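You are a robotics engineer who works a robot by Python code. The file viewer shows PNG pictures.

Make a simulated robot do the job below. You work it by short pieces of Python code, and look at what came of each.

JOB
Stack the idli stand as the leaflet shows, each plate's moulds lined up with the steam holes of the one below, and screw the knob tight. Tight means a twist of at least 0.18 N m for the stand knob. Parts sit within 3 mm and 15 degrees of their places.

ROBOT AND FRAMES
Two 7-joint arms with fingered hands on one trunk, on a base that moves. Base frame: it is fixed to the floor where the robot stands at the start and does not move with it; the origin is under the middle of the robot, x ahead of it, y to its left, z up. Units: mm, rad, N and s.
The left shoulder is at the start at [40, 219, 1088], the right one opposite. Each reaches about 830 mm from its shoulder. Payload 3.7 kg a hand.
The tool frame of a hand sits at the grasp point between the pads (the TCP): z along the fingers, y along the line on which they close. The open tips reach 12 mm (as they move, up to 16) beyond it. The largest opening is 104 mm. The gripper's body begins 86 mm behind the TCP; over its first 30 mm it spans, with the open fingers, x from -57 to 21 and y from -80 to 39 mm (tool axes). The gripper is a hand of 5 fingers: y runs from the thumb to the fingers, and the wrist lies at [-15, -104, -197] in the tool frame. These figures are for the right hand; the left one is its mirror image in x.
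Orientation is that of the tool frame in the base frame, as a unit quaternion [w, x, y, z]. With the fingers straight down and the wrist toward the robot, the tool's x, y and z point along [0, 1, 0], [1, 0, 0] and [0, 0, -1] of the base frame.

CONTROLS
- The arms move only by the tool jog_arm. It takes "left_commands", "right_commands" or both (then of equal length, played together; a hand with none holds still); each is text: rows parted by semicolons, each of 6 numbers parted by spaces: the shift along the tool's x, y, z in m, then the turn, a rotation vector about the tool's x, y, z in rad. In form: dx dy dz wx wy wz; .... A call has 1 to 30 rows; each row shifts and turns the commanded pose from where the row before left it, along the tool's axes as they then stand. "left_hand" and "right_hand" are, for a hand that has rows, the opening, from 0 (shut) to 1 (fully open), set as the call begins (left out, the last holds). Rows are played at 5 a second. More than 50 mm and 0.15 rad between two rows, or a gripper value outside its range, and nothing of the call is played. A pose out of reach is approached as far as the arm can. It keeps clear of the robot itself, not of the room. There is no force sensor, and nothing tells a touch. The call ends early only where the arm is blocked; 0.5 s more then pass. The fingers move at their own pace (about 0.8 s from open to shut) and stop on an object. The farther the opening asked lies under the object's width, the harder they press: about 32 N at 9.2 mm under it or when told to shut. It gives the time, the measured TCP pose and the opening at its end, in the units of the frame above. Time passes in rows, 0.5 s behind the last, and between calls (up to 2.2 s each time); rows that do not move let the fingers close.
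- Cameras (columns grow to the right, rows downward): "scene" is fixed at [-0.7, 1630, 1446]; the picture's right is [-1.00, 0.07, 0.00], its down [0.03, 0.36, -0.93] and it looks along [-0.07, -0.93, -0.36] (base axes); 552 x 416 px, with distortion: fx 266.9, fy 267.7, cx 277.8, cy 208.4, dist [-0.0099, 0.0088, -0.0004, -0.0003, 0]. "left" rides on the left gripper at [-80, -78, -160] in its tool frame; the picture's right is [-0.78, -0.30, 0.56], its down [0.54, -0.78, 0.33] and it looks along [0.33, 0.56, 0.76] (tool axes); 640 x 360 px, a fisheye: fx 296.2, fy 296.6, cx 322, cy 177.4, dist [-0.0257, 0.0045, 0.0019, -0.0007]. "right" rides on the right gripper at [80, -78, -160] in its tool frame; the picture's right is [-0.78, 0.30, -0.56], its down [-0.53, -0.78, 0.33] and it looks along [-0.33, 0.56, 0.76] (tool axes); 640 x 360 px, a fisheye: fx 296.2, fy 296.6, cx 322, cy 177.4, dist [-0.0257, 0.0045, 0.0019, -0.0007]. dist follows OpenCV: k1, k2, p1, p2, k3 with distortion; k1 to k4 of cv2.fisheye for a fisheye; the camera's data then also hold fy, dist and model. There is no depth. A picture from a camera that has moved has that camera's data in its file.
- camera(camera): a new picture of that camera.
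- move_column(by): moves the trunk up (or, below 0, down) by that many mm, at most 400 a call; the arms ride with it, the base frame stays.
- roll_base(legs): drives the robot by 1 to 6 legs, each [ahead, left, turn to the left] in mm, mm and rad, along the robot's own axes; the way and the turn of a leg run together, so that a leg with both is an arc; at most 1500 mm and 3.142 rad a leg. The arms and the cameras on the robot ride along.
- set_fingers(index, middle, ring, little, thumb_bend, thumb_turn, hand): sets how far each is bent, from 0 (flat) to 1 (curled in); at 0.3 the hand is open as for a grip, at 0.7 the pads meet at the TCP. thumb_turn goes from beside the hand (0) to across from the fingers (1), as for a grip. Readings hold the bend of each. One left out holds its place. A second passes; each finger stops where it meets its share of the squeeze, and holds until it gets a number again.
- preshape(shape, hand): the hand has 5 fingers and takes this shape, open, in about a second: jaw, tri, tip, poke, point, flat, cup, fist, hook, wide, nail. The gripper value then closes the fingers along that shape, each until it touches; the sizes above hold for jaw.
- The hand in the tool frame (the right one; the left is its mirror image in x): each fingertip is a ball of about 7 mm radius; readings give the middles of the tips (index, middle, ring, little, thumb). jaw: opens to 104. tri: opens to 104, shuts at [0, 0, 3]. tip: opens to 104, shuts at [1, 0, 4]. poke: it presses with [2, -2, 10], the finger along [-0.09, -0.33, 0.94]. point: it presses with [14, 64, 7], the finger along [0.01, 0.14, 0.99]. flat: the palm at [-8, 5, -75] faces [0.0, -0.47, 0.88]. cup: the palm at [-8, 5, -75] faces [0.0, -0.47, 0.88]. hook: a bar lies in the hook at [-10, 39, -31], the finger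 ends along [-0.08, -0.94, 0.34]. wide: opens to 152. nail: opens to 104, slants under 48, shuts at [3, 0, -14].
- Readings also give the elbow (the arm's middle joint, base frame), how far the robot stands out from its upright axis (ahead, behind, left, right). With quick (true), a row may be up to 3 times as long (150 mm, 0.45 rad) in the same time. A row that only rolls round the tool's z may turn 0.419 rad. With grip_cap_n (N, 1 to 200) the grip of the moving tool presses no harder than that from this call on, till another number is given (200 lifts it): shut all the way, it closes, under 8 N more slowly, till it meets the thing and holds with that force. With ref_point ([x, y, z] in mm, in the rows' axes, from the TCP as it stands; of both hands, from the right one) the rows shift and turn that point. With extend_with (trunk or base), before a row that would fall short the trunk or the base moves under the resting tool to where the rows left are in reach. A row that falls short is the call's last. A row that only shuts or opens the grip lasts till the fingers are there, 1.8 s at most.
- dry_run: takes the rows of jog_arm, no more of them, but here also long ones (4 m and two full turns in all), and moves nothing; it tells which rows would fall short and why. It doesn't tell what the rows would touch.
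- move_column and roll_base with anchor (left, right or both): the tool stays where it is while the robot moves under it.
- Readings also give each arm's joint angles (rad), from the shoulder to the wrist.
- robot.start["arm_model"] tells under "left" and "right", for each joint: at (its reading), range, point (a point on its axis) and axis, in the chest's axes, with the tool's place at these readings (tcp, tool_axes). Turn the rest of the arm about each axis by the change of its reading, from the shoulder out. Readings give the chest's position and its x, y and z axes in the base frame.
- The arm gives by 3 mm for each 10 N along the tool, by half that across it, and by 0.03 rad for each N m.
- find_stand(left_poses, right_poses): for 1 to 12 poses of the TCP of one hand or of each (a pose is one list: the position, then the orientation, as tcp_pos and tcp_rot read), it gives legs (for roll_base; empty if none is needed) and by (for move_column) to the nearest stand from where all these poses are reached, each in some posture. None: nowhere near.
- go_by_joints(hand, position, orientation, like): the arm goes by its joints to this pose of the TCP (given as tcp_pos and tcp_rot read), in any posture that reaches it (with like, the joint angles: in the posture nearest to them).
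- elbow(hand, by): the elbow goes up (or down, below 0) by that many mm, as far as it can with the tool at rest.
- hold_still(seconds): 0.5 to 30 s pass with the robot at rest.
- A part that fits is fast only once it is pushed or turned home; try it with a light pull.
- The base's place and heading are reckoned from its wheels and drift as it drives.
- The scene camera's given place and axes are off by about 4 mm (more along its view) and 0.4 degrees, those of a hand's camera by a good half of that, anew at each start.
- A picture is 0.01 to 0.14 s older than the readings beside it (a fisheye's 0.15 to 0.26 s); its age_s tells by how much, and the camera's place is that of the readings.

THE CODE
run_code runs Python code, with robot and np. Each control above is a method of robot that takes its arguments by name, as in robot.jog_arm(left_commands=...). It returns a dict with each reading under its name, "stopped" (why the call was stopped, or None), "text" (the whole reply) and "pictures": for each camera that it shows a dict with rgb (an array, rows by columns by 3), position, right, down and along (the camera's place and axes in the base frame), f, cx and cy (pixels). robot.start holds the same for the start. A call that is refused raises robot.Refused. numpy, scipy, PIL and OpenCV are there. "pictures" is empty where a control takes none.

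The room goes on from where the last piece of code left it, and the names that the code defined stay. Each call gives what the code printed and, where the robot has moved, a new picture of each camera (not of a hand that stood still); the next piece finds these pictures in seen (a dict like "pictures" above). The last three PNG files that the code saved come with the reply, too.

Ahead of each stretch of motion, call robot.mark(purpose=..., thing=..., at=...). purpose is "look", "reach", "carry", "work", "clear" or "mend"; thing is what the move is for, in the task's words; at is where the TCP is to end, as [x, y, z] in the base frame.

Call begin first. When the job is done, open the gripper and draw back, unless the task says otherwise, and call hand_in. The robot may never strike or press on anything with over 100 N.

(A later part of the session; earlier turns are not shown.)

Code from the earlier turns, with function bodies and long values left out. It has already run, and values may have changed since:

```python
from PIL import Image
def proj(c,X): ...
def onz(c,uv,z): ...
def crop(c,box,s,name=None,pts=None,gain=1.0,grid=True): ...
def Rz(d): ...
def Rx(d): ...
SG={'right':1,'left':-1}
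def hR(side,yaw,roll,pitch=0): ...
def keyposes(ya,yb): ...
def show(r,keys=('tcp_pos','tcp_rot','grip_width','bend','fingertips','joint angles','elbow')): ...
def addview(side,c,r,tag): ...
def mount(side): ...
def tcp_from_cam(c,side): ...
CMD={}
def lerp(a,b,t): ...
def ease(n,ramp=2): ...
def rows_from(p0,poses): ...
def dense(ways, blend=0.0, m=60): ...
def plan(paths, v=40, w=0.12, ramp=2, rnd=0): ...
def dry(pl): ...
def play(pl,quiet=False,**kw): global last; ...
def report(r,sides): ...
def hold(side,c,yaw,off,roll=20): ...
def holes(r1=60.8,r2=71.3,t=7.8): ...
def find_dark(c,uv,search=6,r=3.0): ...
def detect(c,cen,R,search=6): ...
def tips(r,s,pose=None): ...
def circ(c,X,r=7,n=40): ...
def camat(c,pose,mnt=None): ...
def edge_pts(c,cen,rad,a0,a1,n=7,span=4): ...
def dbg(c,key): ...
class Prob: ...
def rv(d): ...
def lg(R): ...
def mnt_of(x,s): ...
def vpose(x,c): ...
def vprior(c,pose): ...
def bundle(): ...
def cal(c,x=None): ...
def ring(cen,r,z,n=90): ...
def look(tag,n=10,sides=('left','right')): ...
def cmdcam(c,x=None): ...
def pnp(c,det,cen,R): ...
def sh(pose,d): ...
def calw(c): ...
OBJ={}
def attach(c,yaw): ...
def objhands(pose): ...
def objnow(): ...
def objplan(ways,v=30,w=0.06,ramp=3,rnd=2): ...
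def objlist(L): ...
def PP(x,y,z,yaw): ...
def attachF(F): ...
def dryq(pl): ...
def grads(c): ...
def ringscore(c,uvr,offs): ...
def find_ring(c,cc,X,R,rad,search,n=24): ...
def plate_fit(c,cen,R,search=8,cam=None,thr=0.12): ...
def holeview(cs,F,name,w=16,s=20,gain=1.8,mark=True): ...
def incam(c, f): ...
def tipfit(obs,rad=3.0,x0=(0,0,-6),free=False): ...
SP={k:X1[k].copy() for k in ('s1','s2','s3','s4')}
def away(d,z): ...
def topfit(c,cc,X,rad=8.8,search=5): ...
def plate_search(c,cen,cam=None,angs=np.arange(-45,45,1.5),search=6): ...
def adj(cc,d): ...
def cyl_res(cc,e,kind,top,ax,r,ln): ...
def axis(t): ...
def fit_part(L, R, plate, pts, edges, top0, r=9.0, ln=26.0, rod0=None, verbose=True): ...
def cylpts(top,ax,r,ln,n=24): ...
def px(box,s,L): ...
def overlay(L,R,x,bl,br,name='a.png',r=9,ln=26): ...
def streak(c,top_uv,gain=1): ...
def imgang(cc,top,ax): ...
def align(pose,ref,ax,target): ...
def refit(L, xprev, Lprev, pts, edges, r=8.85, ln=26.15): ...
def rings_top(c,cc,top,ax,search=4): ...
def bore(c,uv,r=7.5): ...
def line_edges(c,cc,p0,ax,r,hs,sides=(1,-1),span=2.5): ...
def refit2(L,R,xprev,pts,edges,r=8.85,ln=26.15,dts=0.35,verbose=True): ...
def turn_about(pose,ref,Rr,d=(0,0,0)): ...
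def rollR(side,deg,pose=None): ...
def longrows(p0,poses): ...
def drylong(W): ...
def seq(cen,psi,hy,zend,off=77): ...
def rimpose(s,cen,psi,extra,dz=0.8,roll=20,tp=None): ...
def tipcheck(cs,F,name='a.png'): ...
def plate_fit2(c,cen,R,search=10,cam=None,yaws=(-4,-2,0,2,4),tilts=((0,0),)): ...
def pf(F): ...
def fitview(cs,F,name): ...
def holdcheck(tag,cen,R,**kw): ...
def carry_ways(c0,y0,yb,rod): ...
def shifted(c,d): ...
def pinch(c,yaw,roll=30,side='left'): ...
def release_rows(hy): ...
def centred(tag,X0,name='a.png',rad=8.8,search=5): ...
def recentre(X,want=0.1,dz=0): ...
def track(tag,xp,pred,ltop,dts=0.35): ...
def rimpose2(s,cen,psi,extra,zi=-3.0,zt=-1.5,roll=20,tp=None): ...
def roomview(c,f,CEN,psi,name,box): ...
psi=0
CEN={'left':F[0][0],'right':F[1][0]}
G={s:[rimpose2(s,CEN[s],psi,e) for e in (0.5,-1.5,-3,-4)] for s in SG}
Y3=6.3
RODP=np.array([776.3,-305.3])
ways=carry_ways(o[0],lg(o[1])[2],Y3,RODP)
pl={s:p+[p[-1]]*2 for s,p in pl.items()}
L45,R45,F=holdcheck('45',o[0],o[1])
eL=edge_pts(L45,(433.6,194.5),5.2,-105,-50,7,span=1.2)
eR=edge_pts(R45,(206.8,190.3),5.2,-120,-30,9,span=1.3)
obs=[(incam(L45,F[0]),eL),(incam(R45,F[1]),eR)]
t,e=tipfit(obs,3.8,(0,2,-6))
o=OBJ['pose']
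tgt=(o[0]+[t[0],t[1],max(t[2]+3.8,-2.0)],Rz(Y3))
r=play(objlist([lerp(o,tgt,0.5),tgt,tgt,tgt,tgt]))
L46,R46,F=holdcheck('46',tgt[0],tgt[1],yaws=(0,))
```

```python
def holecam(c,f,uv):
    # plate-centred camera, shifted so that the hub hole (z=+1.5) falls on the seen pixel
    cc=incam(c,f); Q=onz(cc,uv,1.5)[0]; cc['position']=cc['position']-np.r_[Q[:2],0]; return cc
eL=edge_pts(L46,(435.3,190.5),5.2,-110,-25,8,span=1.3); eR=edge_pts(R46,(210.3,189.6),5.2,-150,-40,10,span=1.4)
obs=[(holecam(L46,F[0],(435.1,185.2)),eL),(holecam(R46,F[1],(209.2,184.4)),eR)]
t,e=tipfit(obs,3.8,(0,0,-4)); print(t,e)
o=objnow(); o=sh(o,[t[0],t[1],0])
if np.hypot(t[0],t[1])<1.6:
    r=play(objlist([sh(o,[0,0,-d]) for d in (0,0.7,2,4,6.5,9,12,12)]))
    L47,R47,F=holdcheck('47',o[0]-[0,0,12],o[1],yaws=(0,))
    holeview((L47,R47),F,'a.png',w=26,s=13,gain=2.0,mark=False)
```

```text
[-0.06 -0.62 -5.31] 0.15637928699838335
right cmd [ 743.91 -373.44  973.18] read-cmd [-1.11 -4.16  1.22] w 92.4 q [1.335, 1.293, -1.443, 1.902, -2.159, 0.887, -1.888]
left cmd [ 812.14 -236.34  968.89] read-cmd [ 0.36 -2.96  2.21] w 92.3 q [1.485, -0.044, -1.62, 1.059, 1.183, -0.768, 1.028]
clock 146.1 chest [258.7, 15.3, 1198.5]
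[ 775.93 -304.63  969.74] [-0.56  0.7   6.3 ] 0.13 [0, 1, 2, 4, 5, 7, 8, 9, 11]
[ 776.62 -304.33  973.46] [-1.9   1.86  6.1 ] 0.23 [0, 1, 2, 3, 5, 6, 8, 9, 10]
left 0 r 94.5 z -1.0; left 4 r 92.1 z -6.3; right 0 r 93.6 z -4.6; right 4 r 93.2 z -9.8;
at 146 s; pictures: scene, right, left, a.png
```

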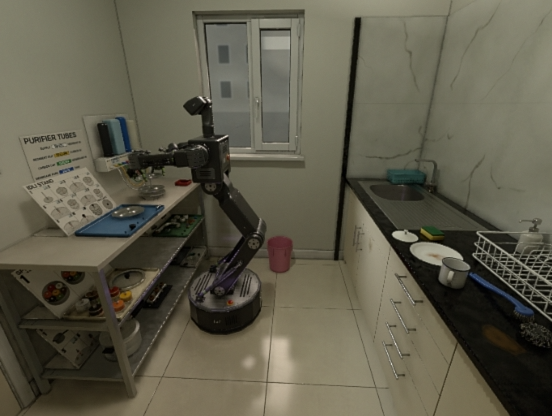

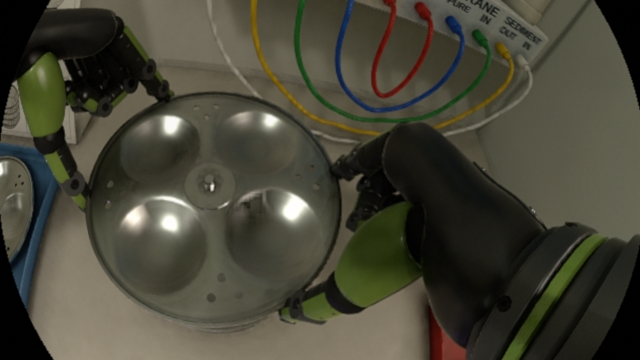

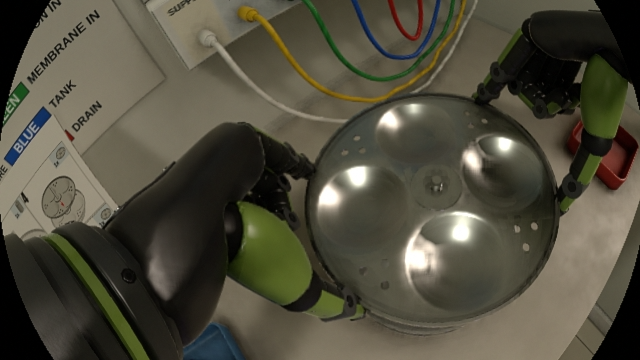

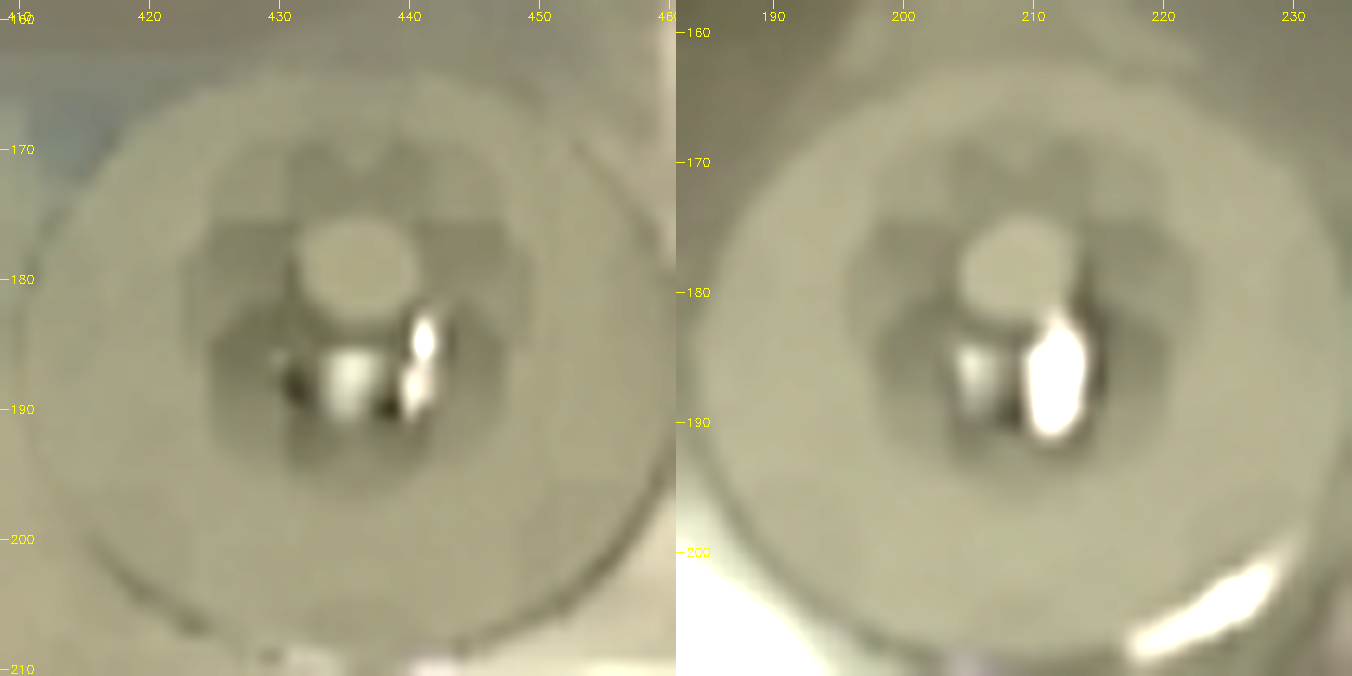

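```python
o=objnow(); zf=(F[0][0][2]+F[1][0][2])/2; dz=905.7-zf; print(o[0],zf)
pl=objplan([sh(o,[0,0,dz])],v=14,ramp=3,rnd=0); pl={s:p+[p[-1]]*2 for s,p in pl.items()}
t=dryq(pl); print(len(pl['left']),t); assert t.startswith('every')
r=play(pl); show(r,('grip_width',))
L48,R48,F=holdcheck('48',np.r_[o[0][:2],906.5],o[1],yaws=(0,))
def standout(cs,F,h,name='a.png'):
    ims=[]
    for c,f in zip(cs,F):
        cc=incam(c,f); d=cc['position'].copy(); d[2]=0; d/=np.linalg.norm(d); u,v=proj(cc,[0,0,h+5])[0]
        pts=np.vstack([proj(cc,[4*d+[0,0,z] for z in (h-4,h-2,h,h+2,h+4)]),proj(cc,ring([0,0],3,h+11.7,12))])
        ims.append(crop(c,(int(u)-22,int(v)-25,int(u)+23,int(v)+30),12,gain=1.4,pts=pts))
    Image.fromarray(np.hstack(ims)).save(name)
standout((L48,R48),F,59)
```

```text
[ 776.25 -304.41  970.72] 971.6024592010479
10 every row is in reach
right cmd [ 743.91 -373.44  907.27] read-cmd [-1.81 -3.66  1.73] w 92.4 q [1.197, 1.253, -1.485, 1.847, -2.328, 0.754, -1.78]
left cmd [ 812.14 -236.34  902.98] read-cmd [-0.24 -1.56  2.82] w 92.3 q [1.347, -0.068, -1.621, 0.99, 1.061, -0.689, 1.025]
clock 148.2 chest [258.4, 15.4, 1198.5]
stopped None clock 148.2
  left grip_width 92.3
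  right grip_width 92.4
  base [253.7, 15.7, -0.123] chest [258.4, 15.4, 1198.5]
[ 776.21 -304.5   906.53] [0.55 2.31 6.43] 0.19 [0, 1, 3, 4, 5, 6, 7, 8, 9, 10, 11]
[ 776.59 -304.24  907.53] [-0.22  1.61  6.41] 0.09 [3, 4, 5, 6, 7, 8, 9, 10, 11]
left 0 r 94.3 z -2.0; left 4 r 92.8 z -10.0; right 0 r 93.8 z -1.9; right 4 r 93.3 z -8.2;
at 148 s; pictures: scene, right, left, a.png
```

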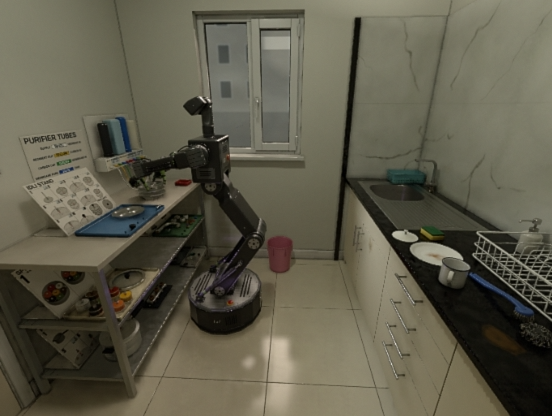

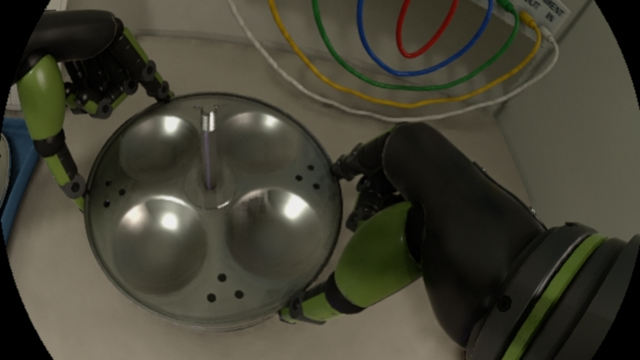

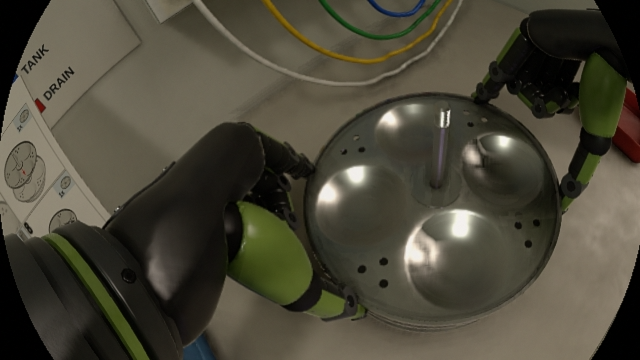

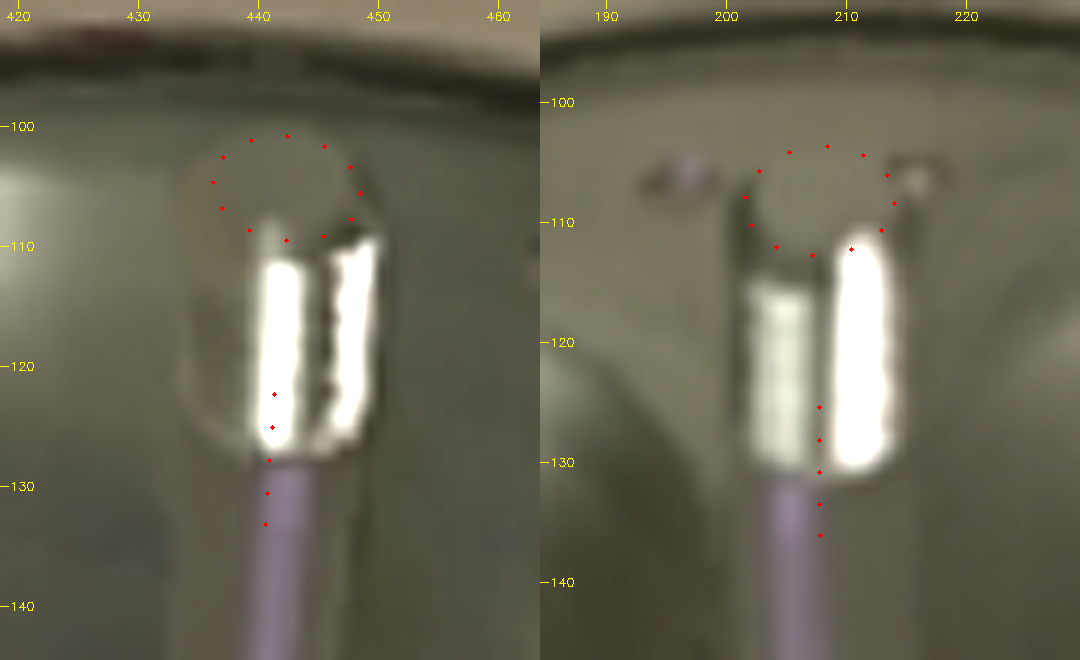

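```python
def release_rows(hy):
    ey=Rz(hy)@np.array([0,1.,0])
    return [{s:sh(CMD[s],-SG[s]*ey*d+[0,0,z]) for s in SG} for d,z in ((2,-1),(6,-1.5),(12,-1),(18,4),(21,15))]
hy=lg(CMD['left'][1]@hR('left',0,20).T)[2]; print(hy)
aw=release_rows(hy); rel={s:[a[s] for a in aw] for s in SG}
keep=dict(CMD); CMD.update(aw[-1]); YS=-53; OBS=(np.array([775,-432,935.]),hR('right',-20,30))
pl2=plan({'left':[(np.array([780,-170,940.]),hR('left',-36,24)),pinch(SP['s2']+[25,-30,50],YS),pinch(SP['s2']+[0,0,12],YS)],'right':[lerp(aw[-1]['right'],OBS,0.5),OBS,OBS]},v=42,ramp=2,rnd=1)
CMD.update(keep); pl2={s:p+[p[-1]]*2 for s,p in pl2.items()}
t=dryq({s:rel[s]+pl2[s] for s in SG}); print(len(pl2['left']),t)
assert t.startswith('every')
robot.mark(purpose='clear',thing='idli plate',at=rel['left'][-1][0].round().tolist())
r=play(rel,quiet=True)
robot.mark(purpose='reach',thing='spacer',at=pinch(SP['s2']+[0,0,-5],YS)[0].round().tolist())
r=play(pl2,left_hand=0.23,right_hand=1.0,grip_cap_n=200); show(r,('grip_width','fingertips'))
L49,R49=look('49',10)
f=plate_fit2(R49,np.array([776.3,-306,909.5]),Rz(6)); pf([f])
L49,X=centred('49',SP['s2']-[0,0,1.2],search=7)
```

```text
-26.635284728968912
12 every row is in reach
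left cmd [641.95  -0.81 865.72] read-cmd [ 1.15 -0.09  1.68] w 24.5 q [1.138, 0.796, -1.581, 1.887, 1.504, -0.593, 0.304]
right cmd [ 775. -432.  935.] read-cmd [-0.9 -1.7  0.2] w 101.7 q [1.304, 1.246, -1.532, 1.464, -1.454, 0.548, -2.62]
clock 152.9 chest [258.3, 15.5, 1196.0]
stopped None clock 152.9
  left grip_width 24.5
  left fingertips [[-0.4, 17.5, 3.5], [9.0, -3.8, -46.3], [24.0, -6.8, -54.9], [37.2, -8.7, -62.7], [0.6, -21.0, 2.0]]
  right grip_width 101.7
  right fingertips [[-0.5, 57.0, 2.3], [-9.0, -4.1, -47.5], [-24.8, -7.2, -56.1], [-35.4, -8.0, -62.0], [-0.4, -58.4, 1.6]]
  base [253.7, 15.7, -0.123] chest [258.3, 15.5, 1196.0]
[ 774.83 -306.76  910.14] [-0.55 -1.05  6.69] 0.27 [1, 2, 3, 4, 5, 6, 7, 8, 9, 10, 11]
top [638.98   0.02 849.9 ] [333.22 240.94] 0.41 along -1.74 across(+ to palm) -0.01 tips mid [-0.18  1.18  0.19]
at 153 s; pictures: scene, right, left, a.png
```

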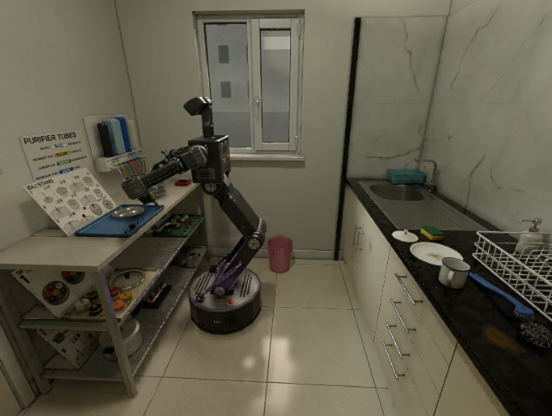

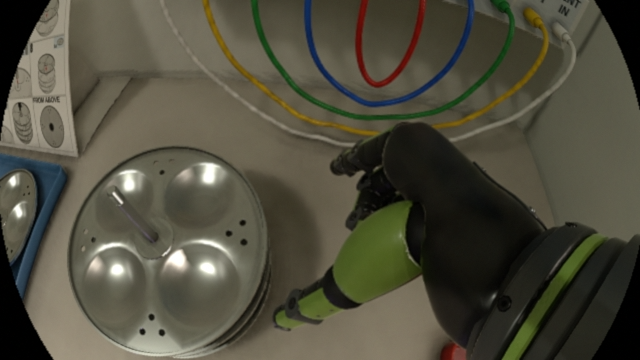

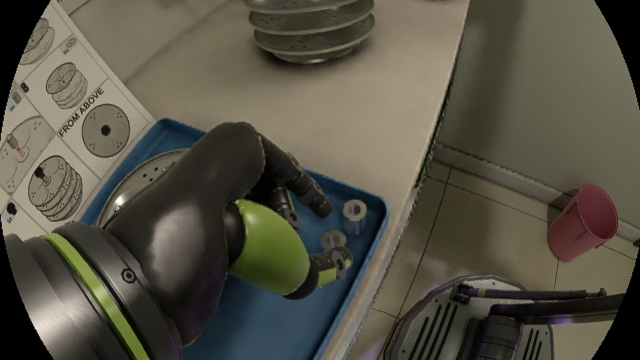

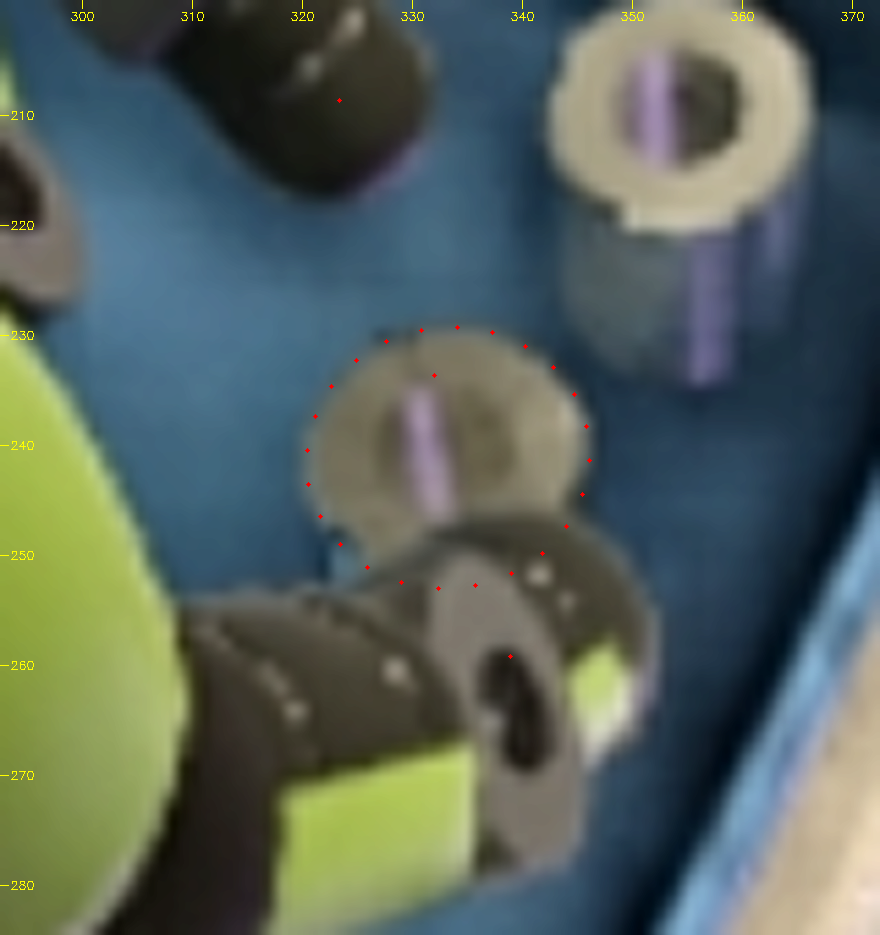

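```python
a=hR('left',YS,30)[:,1]
T=pinch(np.r_[X[:2],844.5]+0.6*a,YS)
r=play({'left':[sh(T,[0,0,z]) for z in (13,7,2.5,0,0,0)]})
L50,X=centred('50',X)
```

```text
left cmd [641.25   0.1  847.12] read-cmd [ 0.75 -0.3   1.68] w 24.5 q [1.1, 0.787, -1.592, 1.859, 1.492, -0.565, 0.276]
clock 154.3 chest [258.3, 15.4, 1196.0]
top [641.13  -1.21 849.9 ] [328.35 226.32] 0.87 along 1.67 across(+ to palm) 0.98 tips mid [-0.18  1.18  0.19]
at 154 s; pictures: scene, left, a.png
```

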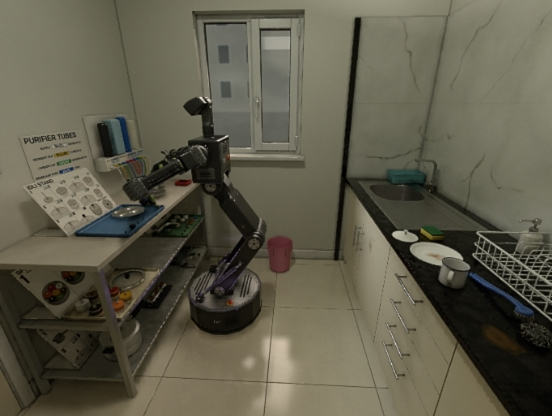

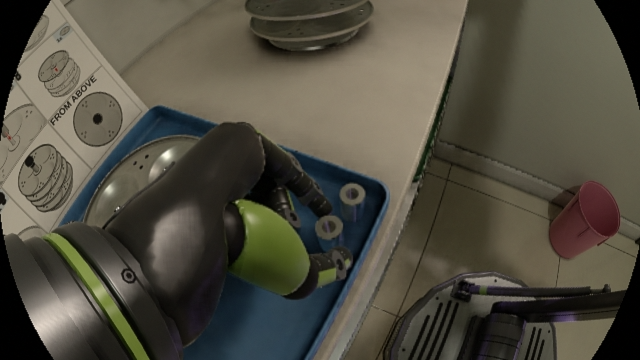

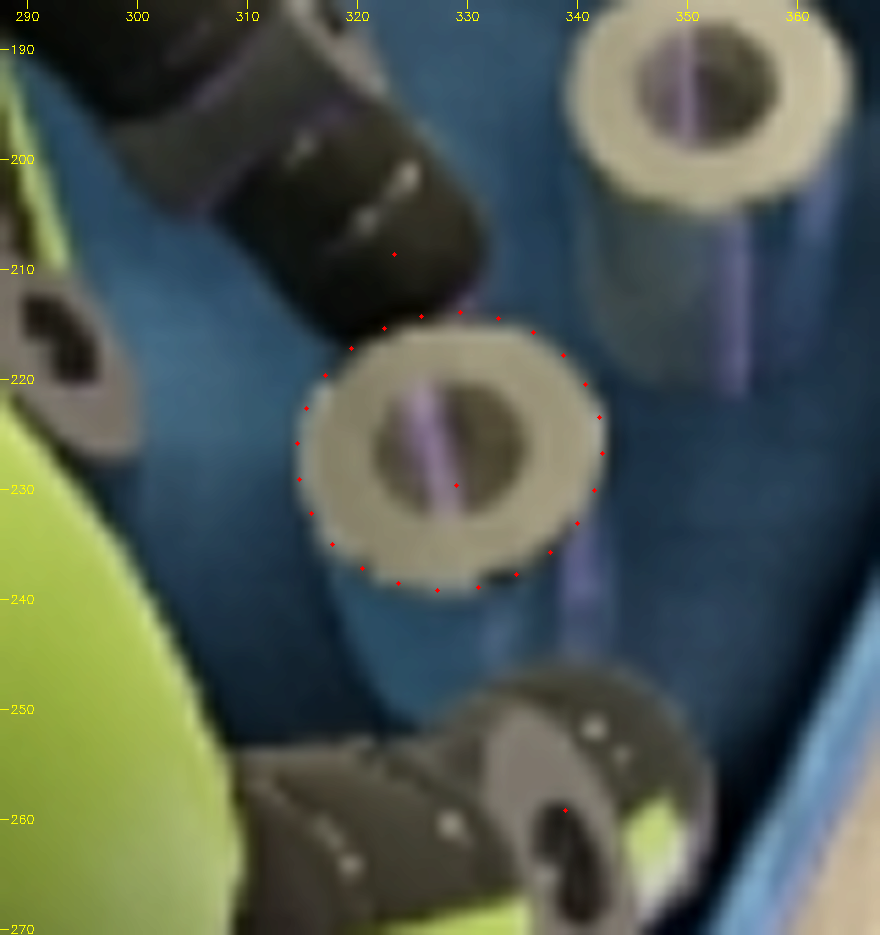

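```python
def recentre(X,want=0.1,along=-0.3,dz=0):
    a=CMD['left'][1][:,1]; n=np.cross([0,0,1.],a); m=CMD['left'][0]+CMD['left'][1]@np.array([-0.3,-0.7,3.2])
    T=sh(CMD['left'],a*((X-m)@a-along)+n*((X-m)@n-want)+[0,0,dz]); return play({'left':[T]*4})
def offs(X):
    a=CMD['left'][1][:,1]; n=np.cross([0,0,1.],a); m=CMD['left'][0]+CMD['left'][1]@np.array([-0.3,-0.7,3.2]); return (X-m)@a,(X-m)@n
r=recentre(X); L51,X=centred('51',X)
al,ac=offs(X)
if abs(ac)<0.7 and abs(al)<1.5:
    r=play({'left':[CMD['left']]},left_hand=0.0,grip_cap_n=5); L52,X=centred('52',X,'b.png')
    if r['left_grip_width']>12 and abs(offs(X)[1])<1.5:
        robot.mark(purpose='carry',thing='spacer',at=[777,-305,933])
        p0=CMD['left']; r=play({'left':[sh(p0,[0,0,z]) for z in (3,9,17,27,36,40)]}); L53,X=centred('53',X+[0,0,40],'c.png')
```

```text
left cmd [643.14  -0.95 847.12] read-cmd [-0.74 -1.55  2.18] w 24.5 q [1.101, 0.782, -1.59, 1.85, 1.499, -0.567, 0.271]
clock 155.2 chest [258.3, 15.4, 1196.0]
top [641.3   -0.26 849.9 ] [329.84 229.74] 0.78 along -0.96 across(+ to palm) 0.81 tips mid [-0.18  1.18  0.19]
at 155 s; pictures: scene, a.png
```

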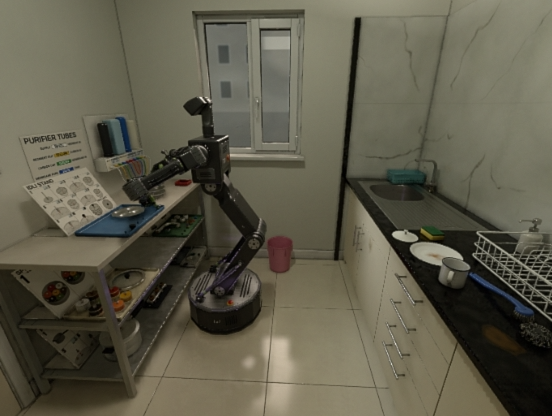

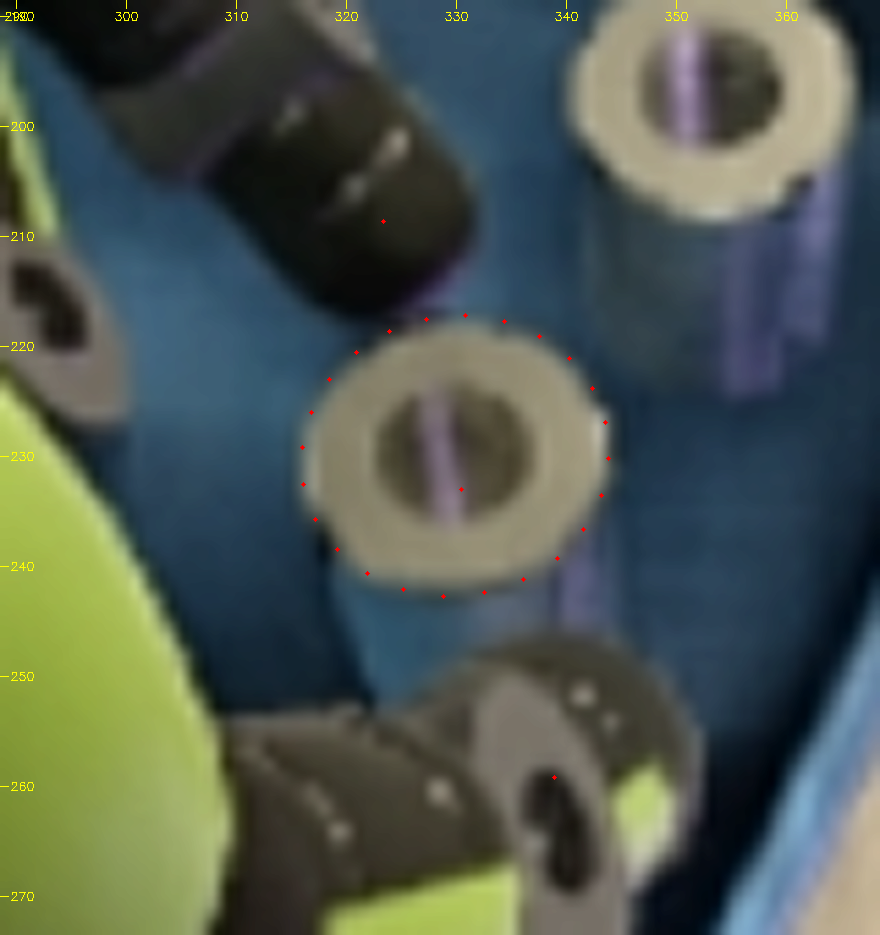

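```python
n=np.cross([0,0,1.],CMD['left'][1][:,1]); T=sh(CMD['left'],0.8*n)
r=play({'left':[T,T]},quiet=True)
r=play({'left':[T]},left_hand=0.0,grip_cap_n=5); L52,X=centred('52',X,'b.png')
if r['left_grip_width']>12 and abs(offs(X)[1])<1.5:
    robot.mark(purpose='carry',thing='spacer',at=[777,-305,933])
    p0=CMD['left']; r=play({'left':[sh(p0,[0,0,z]) for z in (3,9,17,27,36,40)]}); L53,X=centred('53',X+[0,0,40],'c.png')
```

```text
left cmd [643.78  -0.47 847.12] read-cmd [ 0.92 -0.73  1.58] w 13.3 q [1.101, 0.784, -1.588, 1.848, 1.506, -0.569, 0.262]
clock 157.0 chest [258.3, 15.4, 1196.0]
top [639.91  -2.2  849.9 ] [334.04 227.31] 0.89 along -0.24 across(+ to palm) -2.27 tips mid [-0.53  0.22 -0.  ]
at 157 s; pictures: scene, left, b.png
```

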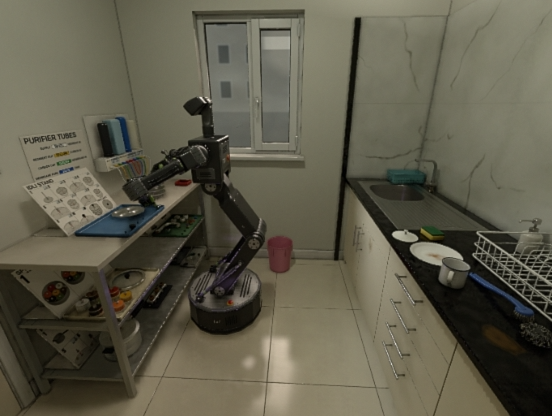

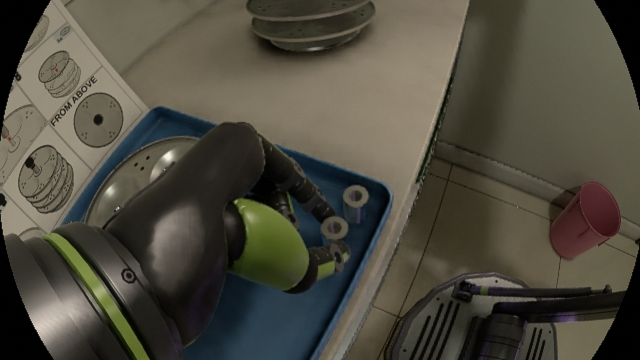

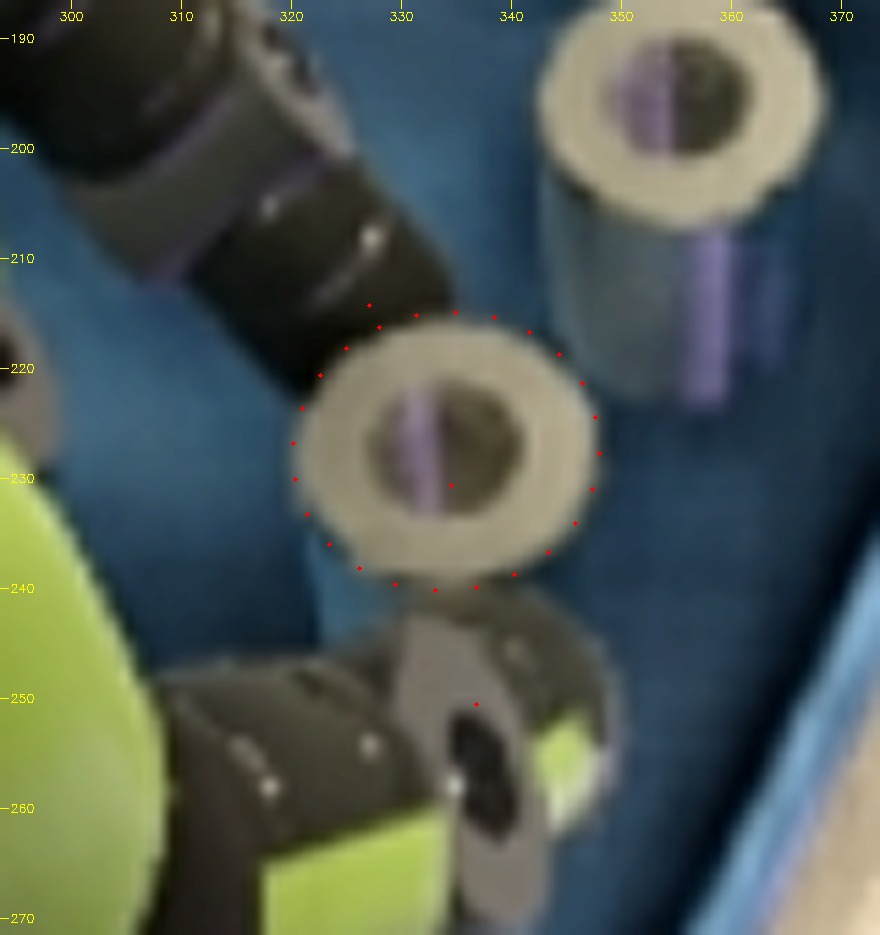

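```python
robot.mark(purpose='mend',thing='spacer',at=CMD['left'][0].round().tolist())
T=sh(CMD['left'],-1.0*n)
r=play({'left':[CMD['left'],CMD['left'],T,T,T,T]},left_hand=0.21); L53,X=centred('53',X)
```

```text
left cmd [642.98  -1.07 847.12] read-cmd [-0.28 -1.03  1.98] w 21.0 q [1.1, 0.782, -1.588, 1.852, 1.499, -0.567, 0.271]
clock 159.0 chest [258.3, 15.4, 1196.0]
top [640.29  -2.04 849.9 ] [331.93 227.85] 0.86 along -0.15 across(+ to palm) -0.87 tips mid [ 0.28 -0.29 -0.72]
at 159 s; pictures: scene, left, a.png
```

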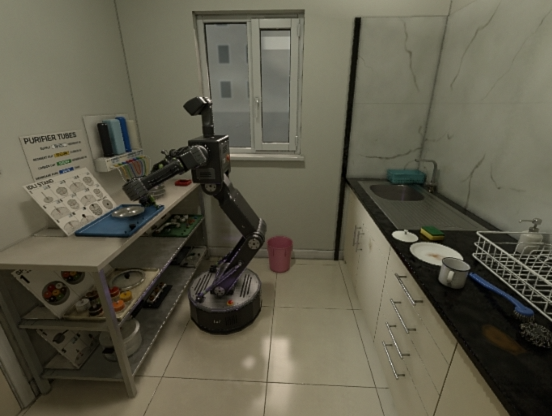

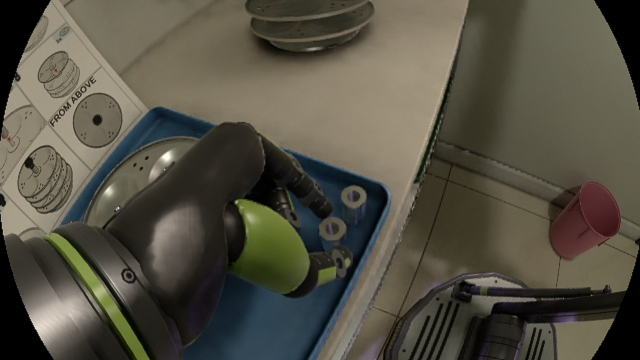

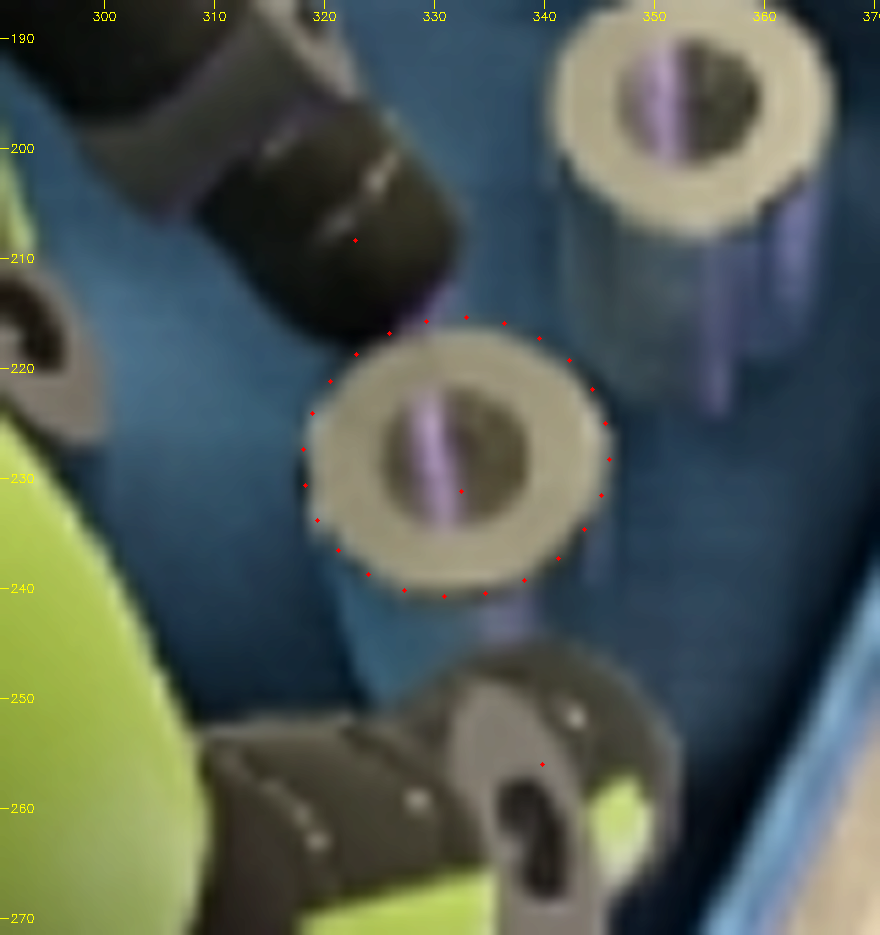

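```python
import inspect
robot.mark(purpose='mend',thing='spacer',at=[642,-2,847])
r=recentre(X,want=0.1,along=-0.2)
L,X=centred('s2c',X,'a.png')
```

```text
left cmd [642.24  -1.7  847.12] read-cmd [ 0.56  0.1  -0.22] w 21.0 q [1.1, 0.782, -1.59, 1.855, 1.491, -0.567, 0.278]
clock 159.9 chest [258.3, 15.4, 1196.0]
top [640.76  -1.8  849.9 ] [329.72 228.52] 0.81 along -0.11 across(+ to palm) 0.62 tips mid [ 0.28 -0.29 -0.72]
at 160 s; pictures: scene, a.png
```

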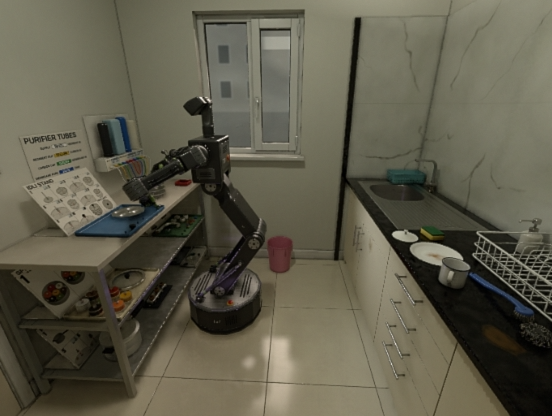

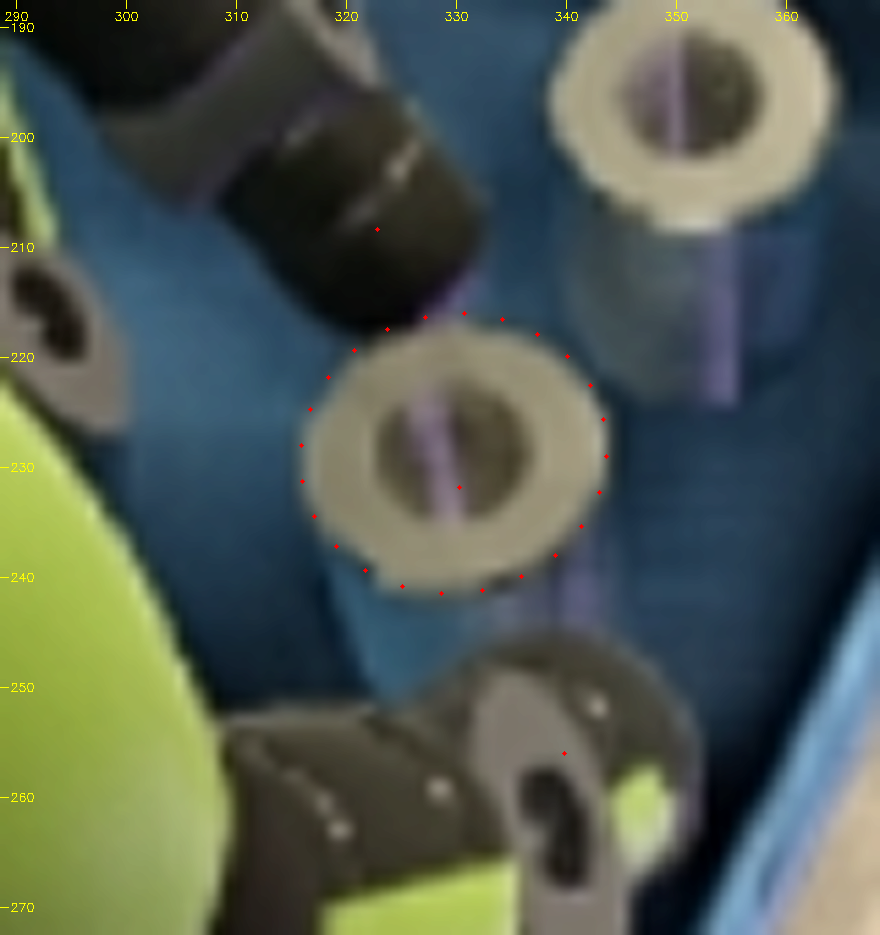

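```python
a=CMD['left'][1][:,1]; n=np.cross([0,0,1.],a)
T=sh(CMD['left'],n*0.3)
r=play({'left':[T]*5},left_hand=0.0,grip_cap_n=5)
L,X=centred('s2d',X,'a.png')
```

```text
left cmd [642.48  -1.52 847.12] read-cmd [ 1.52 -1.08  1.28] w 14.8 q [1.1, 0.78, -1.588, 1.852, 1.496, -0.567, 0.274]
clock 161.5 chest [258.3, 15.4, 1196.0]
top [641.5   -1.21 849.9 ] [328.79 228.86] 0.78 along -0.14 across(+ to palm) 1.26 tips mid [-0.82  0.82 -0.48]
at 162 s; pictures: scene, left, a.png
```

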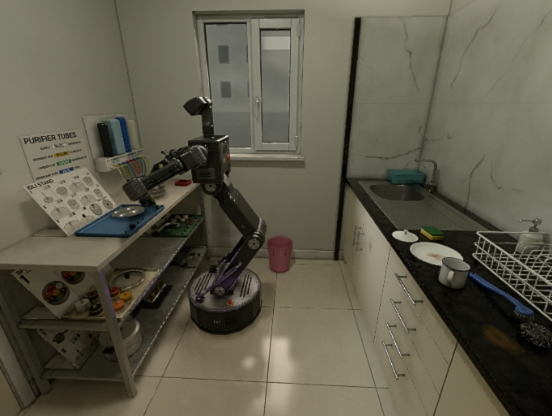

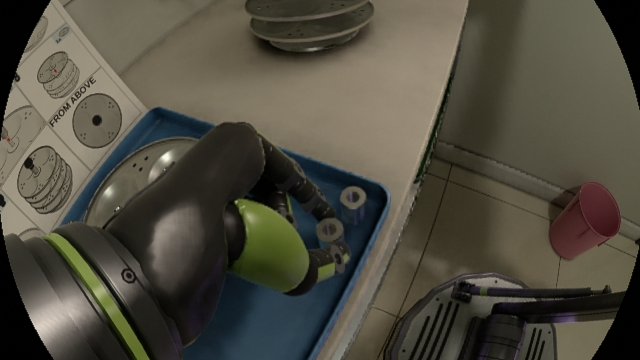

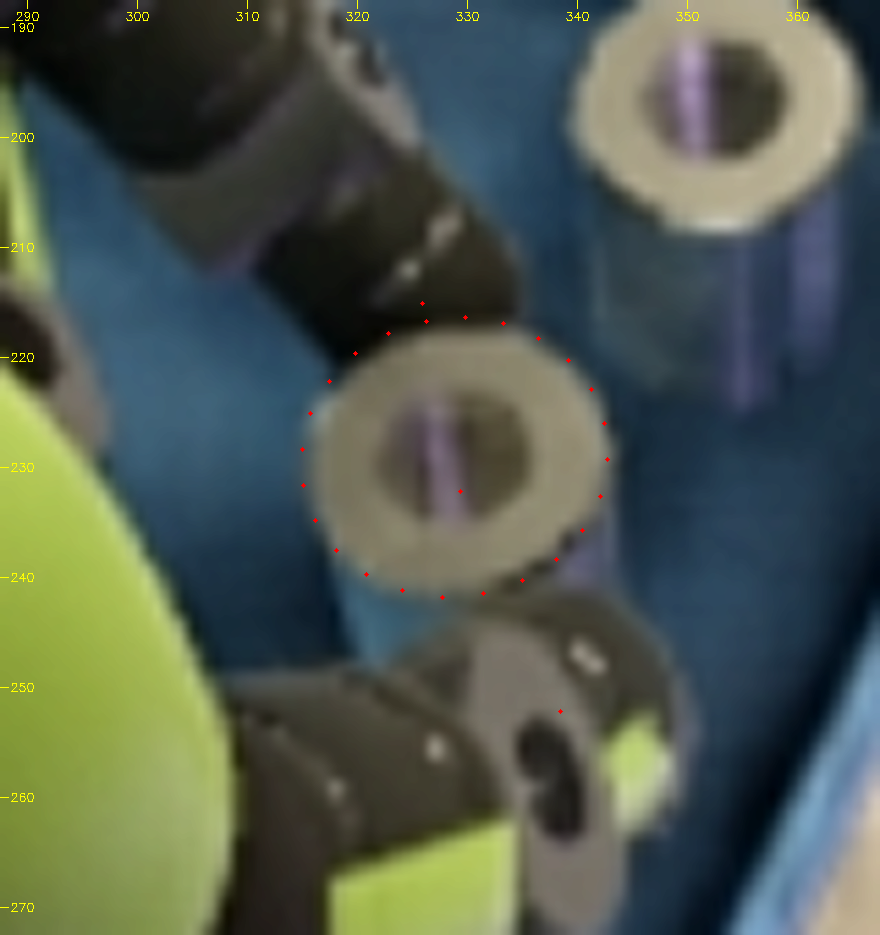

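```python
robot.mark(purpose='carry',thing='spacer',at=[777,-305,933])
T=sh(CMD['left'],[0,0,40])
pl=plan({'left':[T]},v=12,ramp=2); pl['left']+= [T]*1
r=play(pl)
L,X2=centred('s2e',X+[0,0,40],'a.png')
```

```text
left cmd [642.48  -1.52 887.12] read-cmd [-0.38  0.12  2.28] w 14.8 q [1.187, 0.812, -1.58, 1.927, 1.518, -0.62, 0.344]
clock 163.2 chest [258.3, 15.3, 1196.8]
top [641.78  -1.27 889.9 ] [328.4  228.67] 0.6 along 0.08 across(+ to palm) 1.46 tips mid [-0.82  0.82 -0.48]
at 163 s; pictures: scene, left, a.png
```

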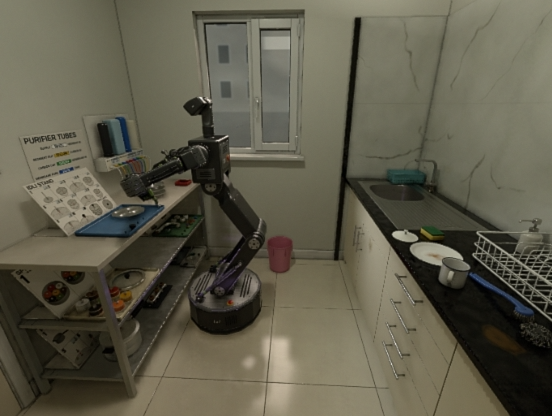

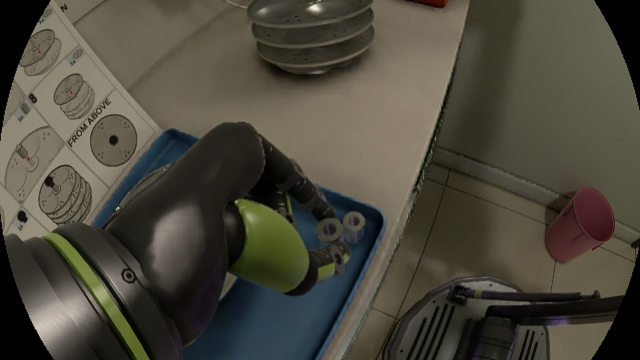

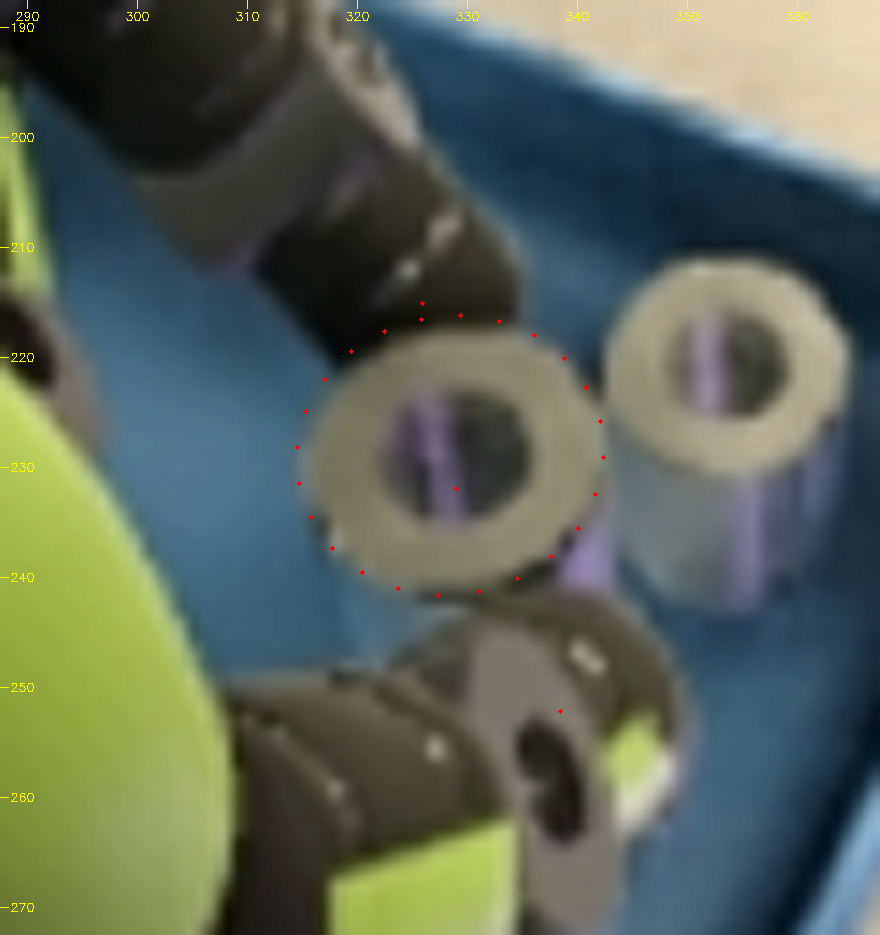

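```python
W=[pinch([690,0,960],-38),pinch([768,-225,1007],-16),pinch([776,-283,1006],-14)]
pl=plan({'left':W},v=44,ramp=3,rnd=2); pl['left']+=[pl['left'][-1]]*2
print(len(pl['left']))
r=play(pl)
L,R=look('s3a',12)
bR=(25,115,145,245); bL=(300,195,410,305)
crop(R,bR,9,'a.png',gain=1.8); crop(L,bL,10,'b.png',gain=1.8)
```

```text
15
left cmd [ 777.13 -281.36 1008.62] read-cmd [-0.93 -0.94  2.08] w 14.0 q [1.473, -0.113, -1.513, 1.154, 0.958, -0.925, 1.473]
clock 166.5 chest [259.0, 13.3, 1201.7]
at 166 s; pictures: scene, left, a.png, b.png
```

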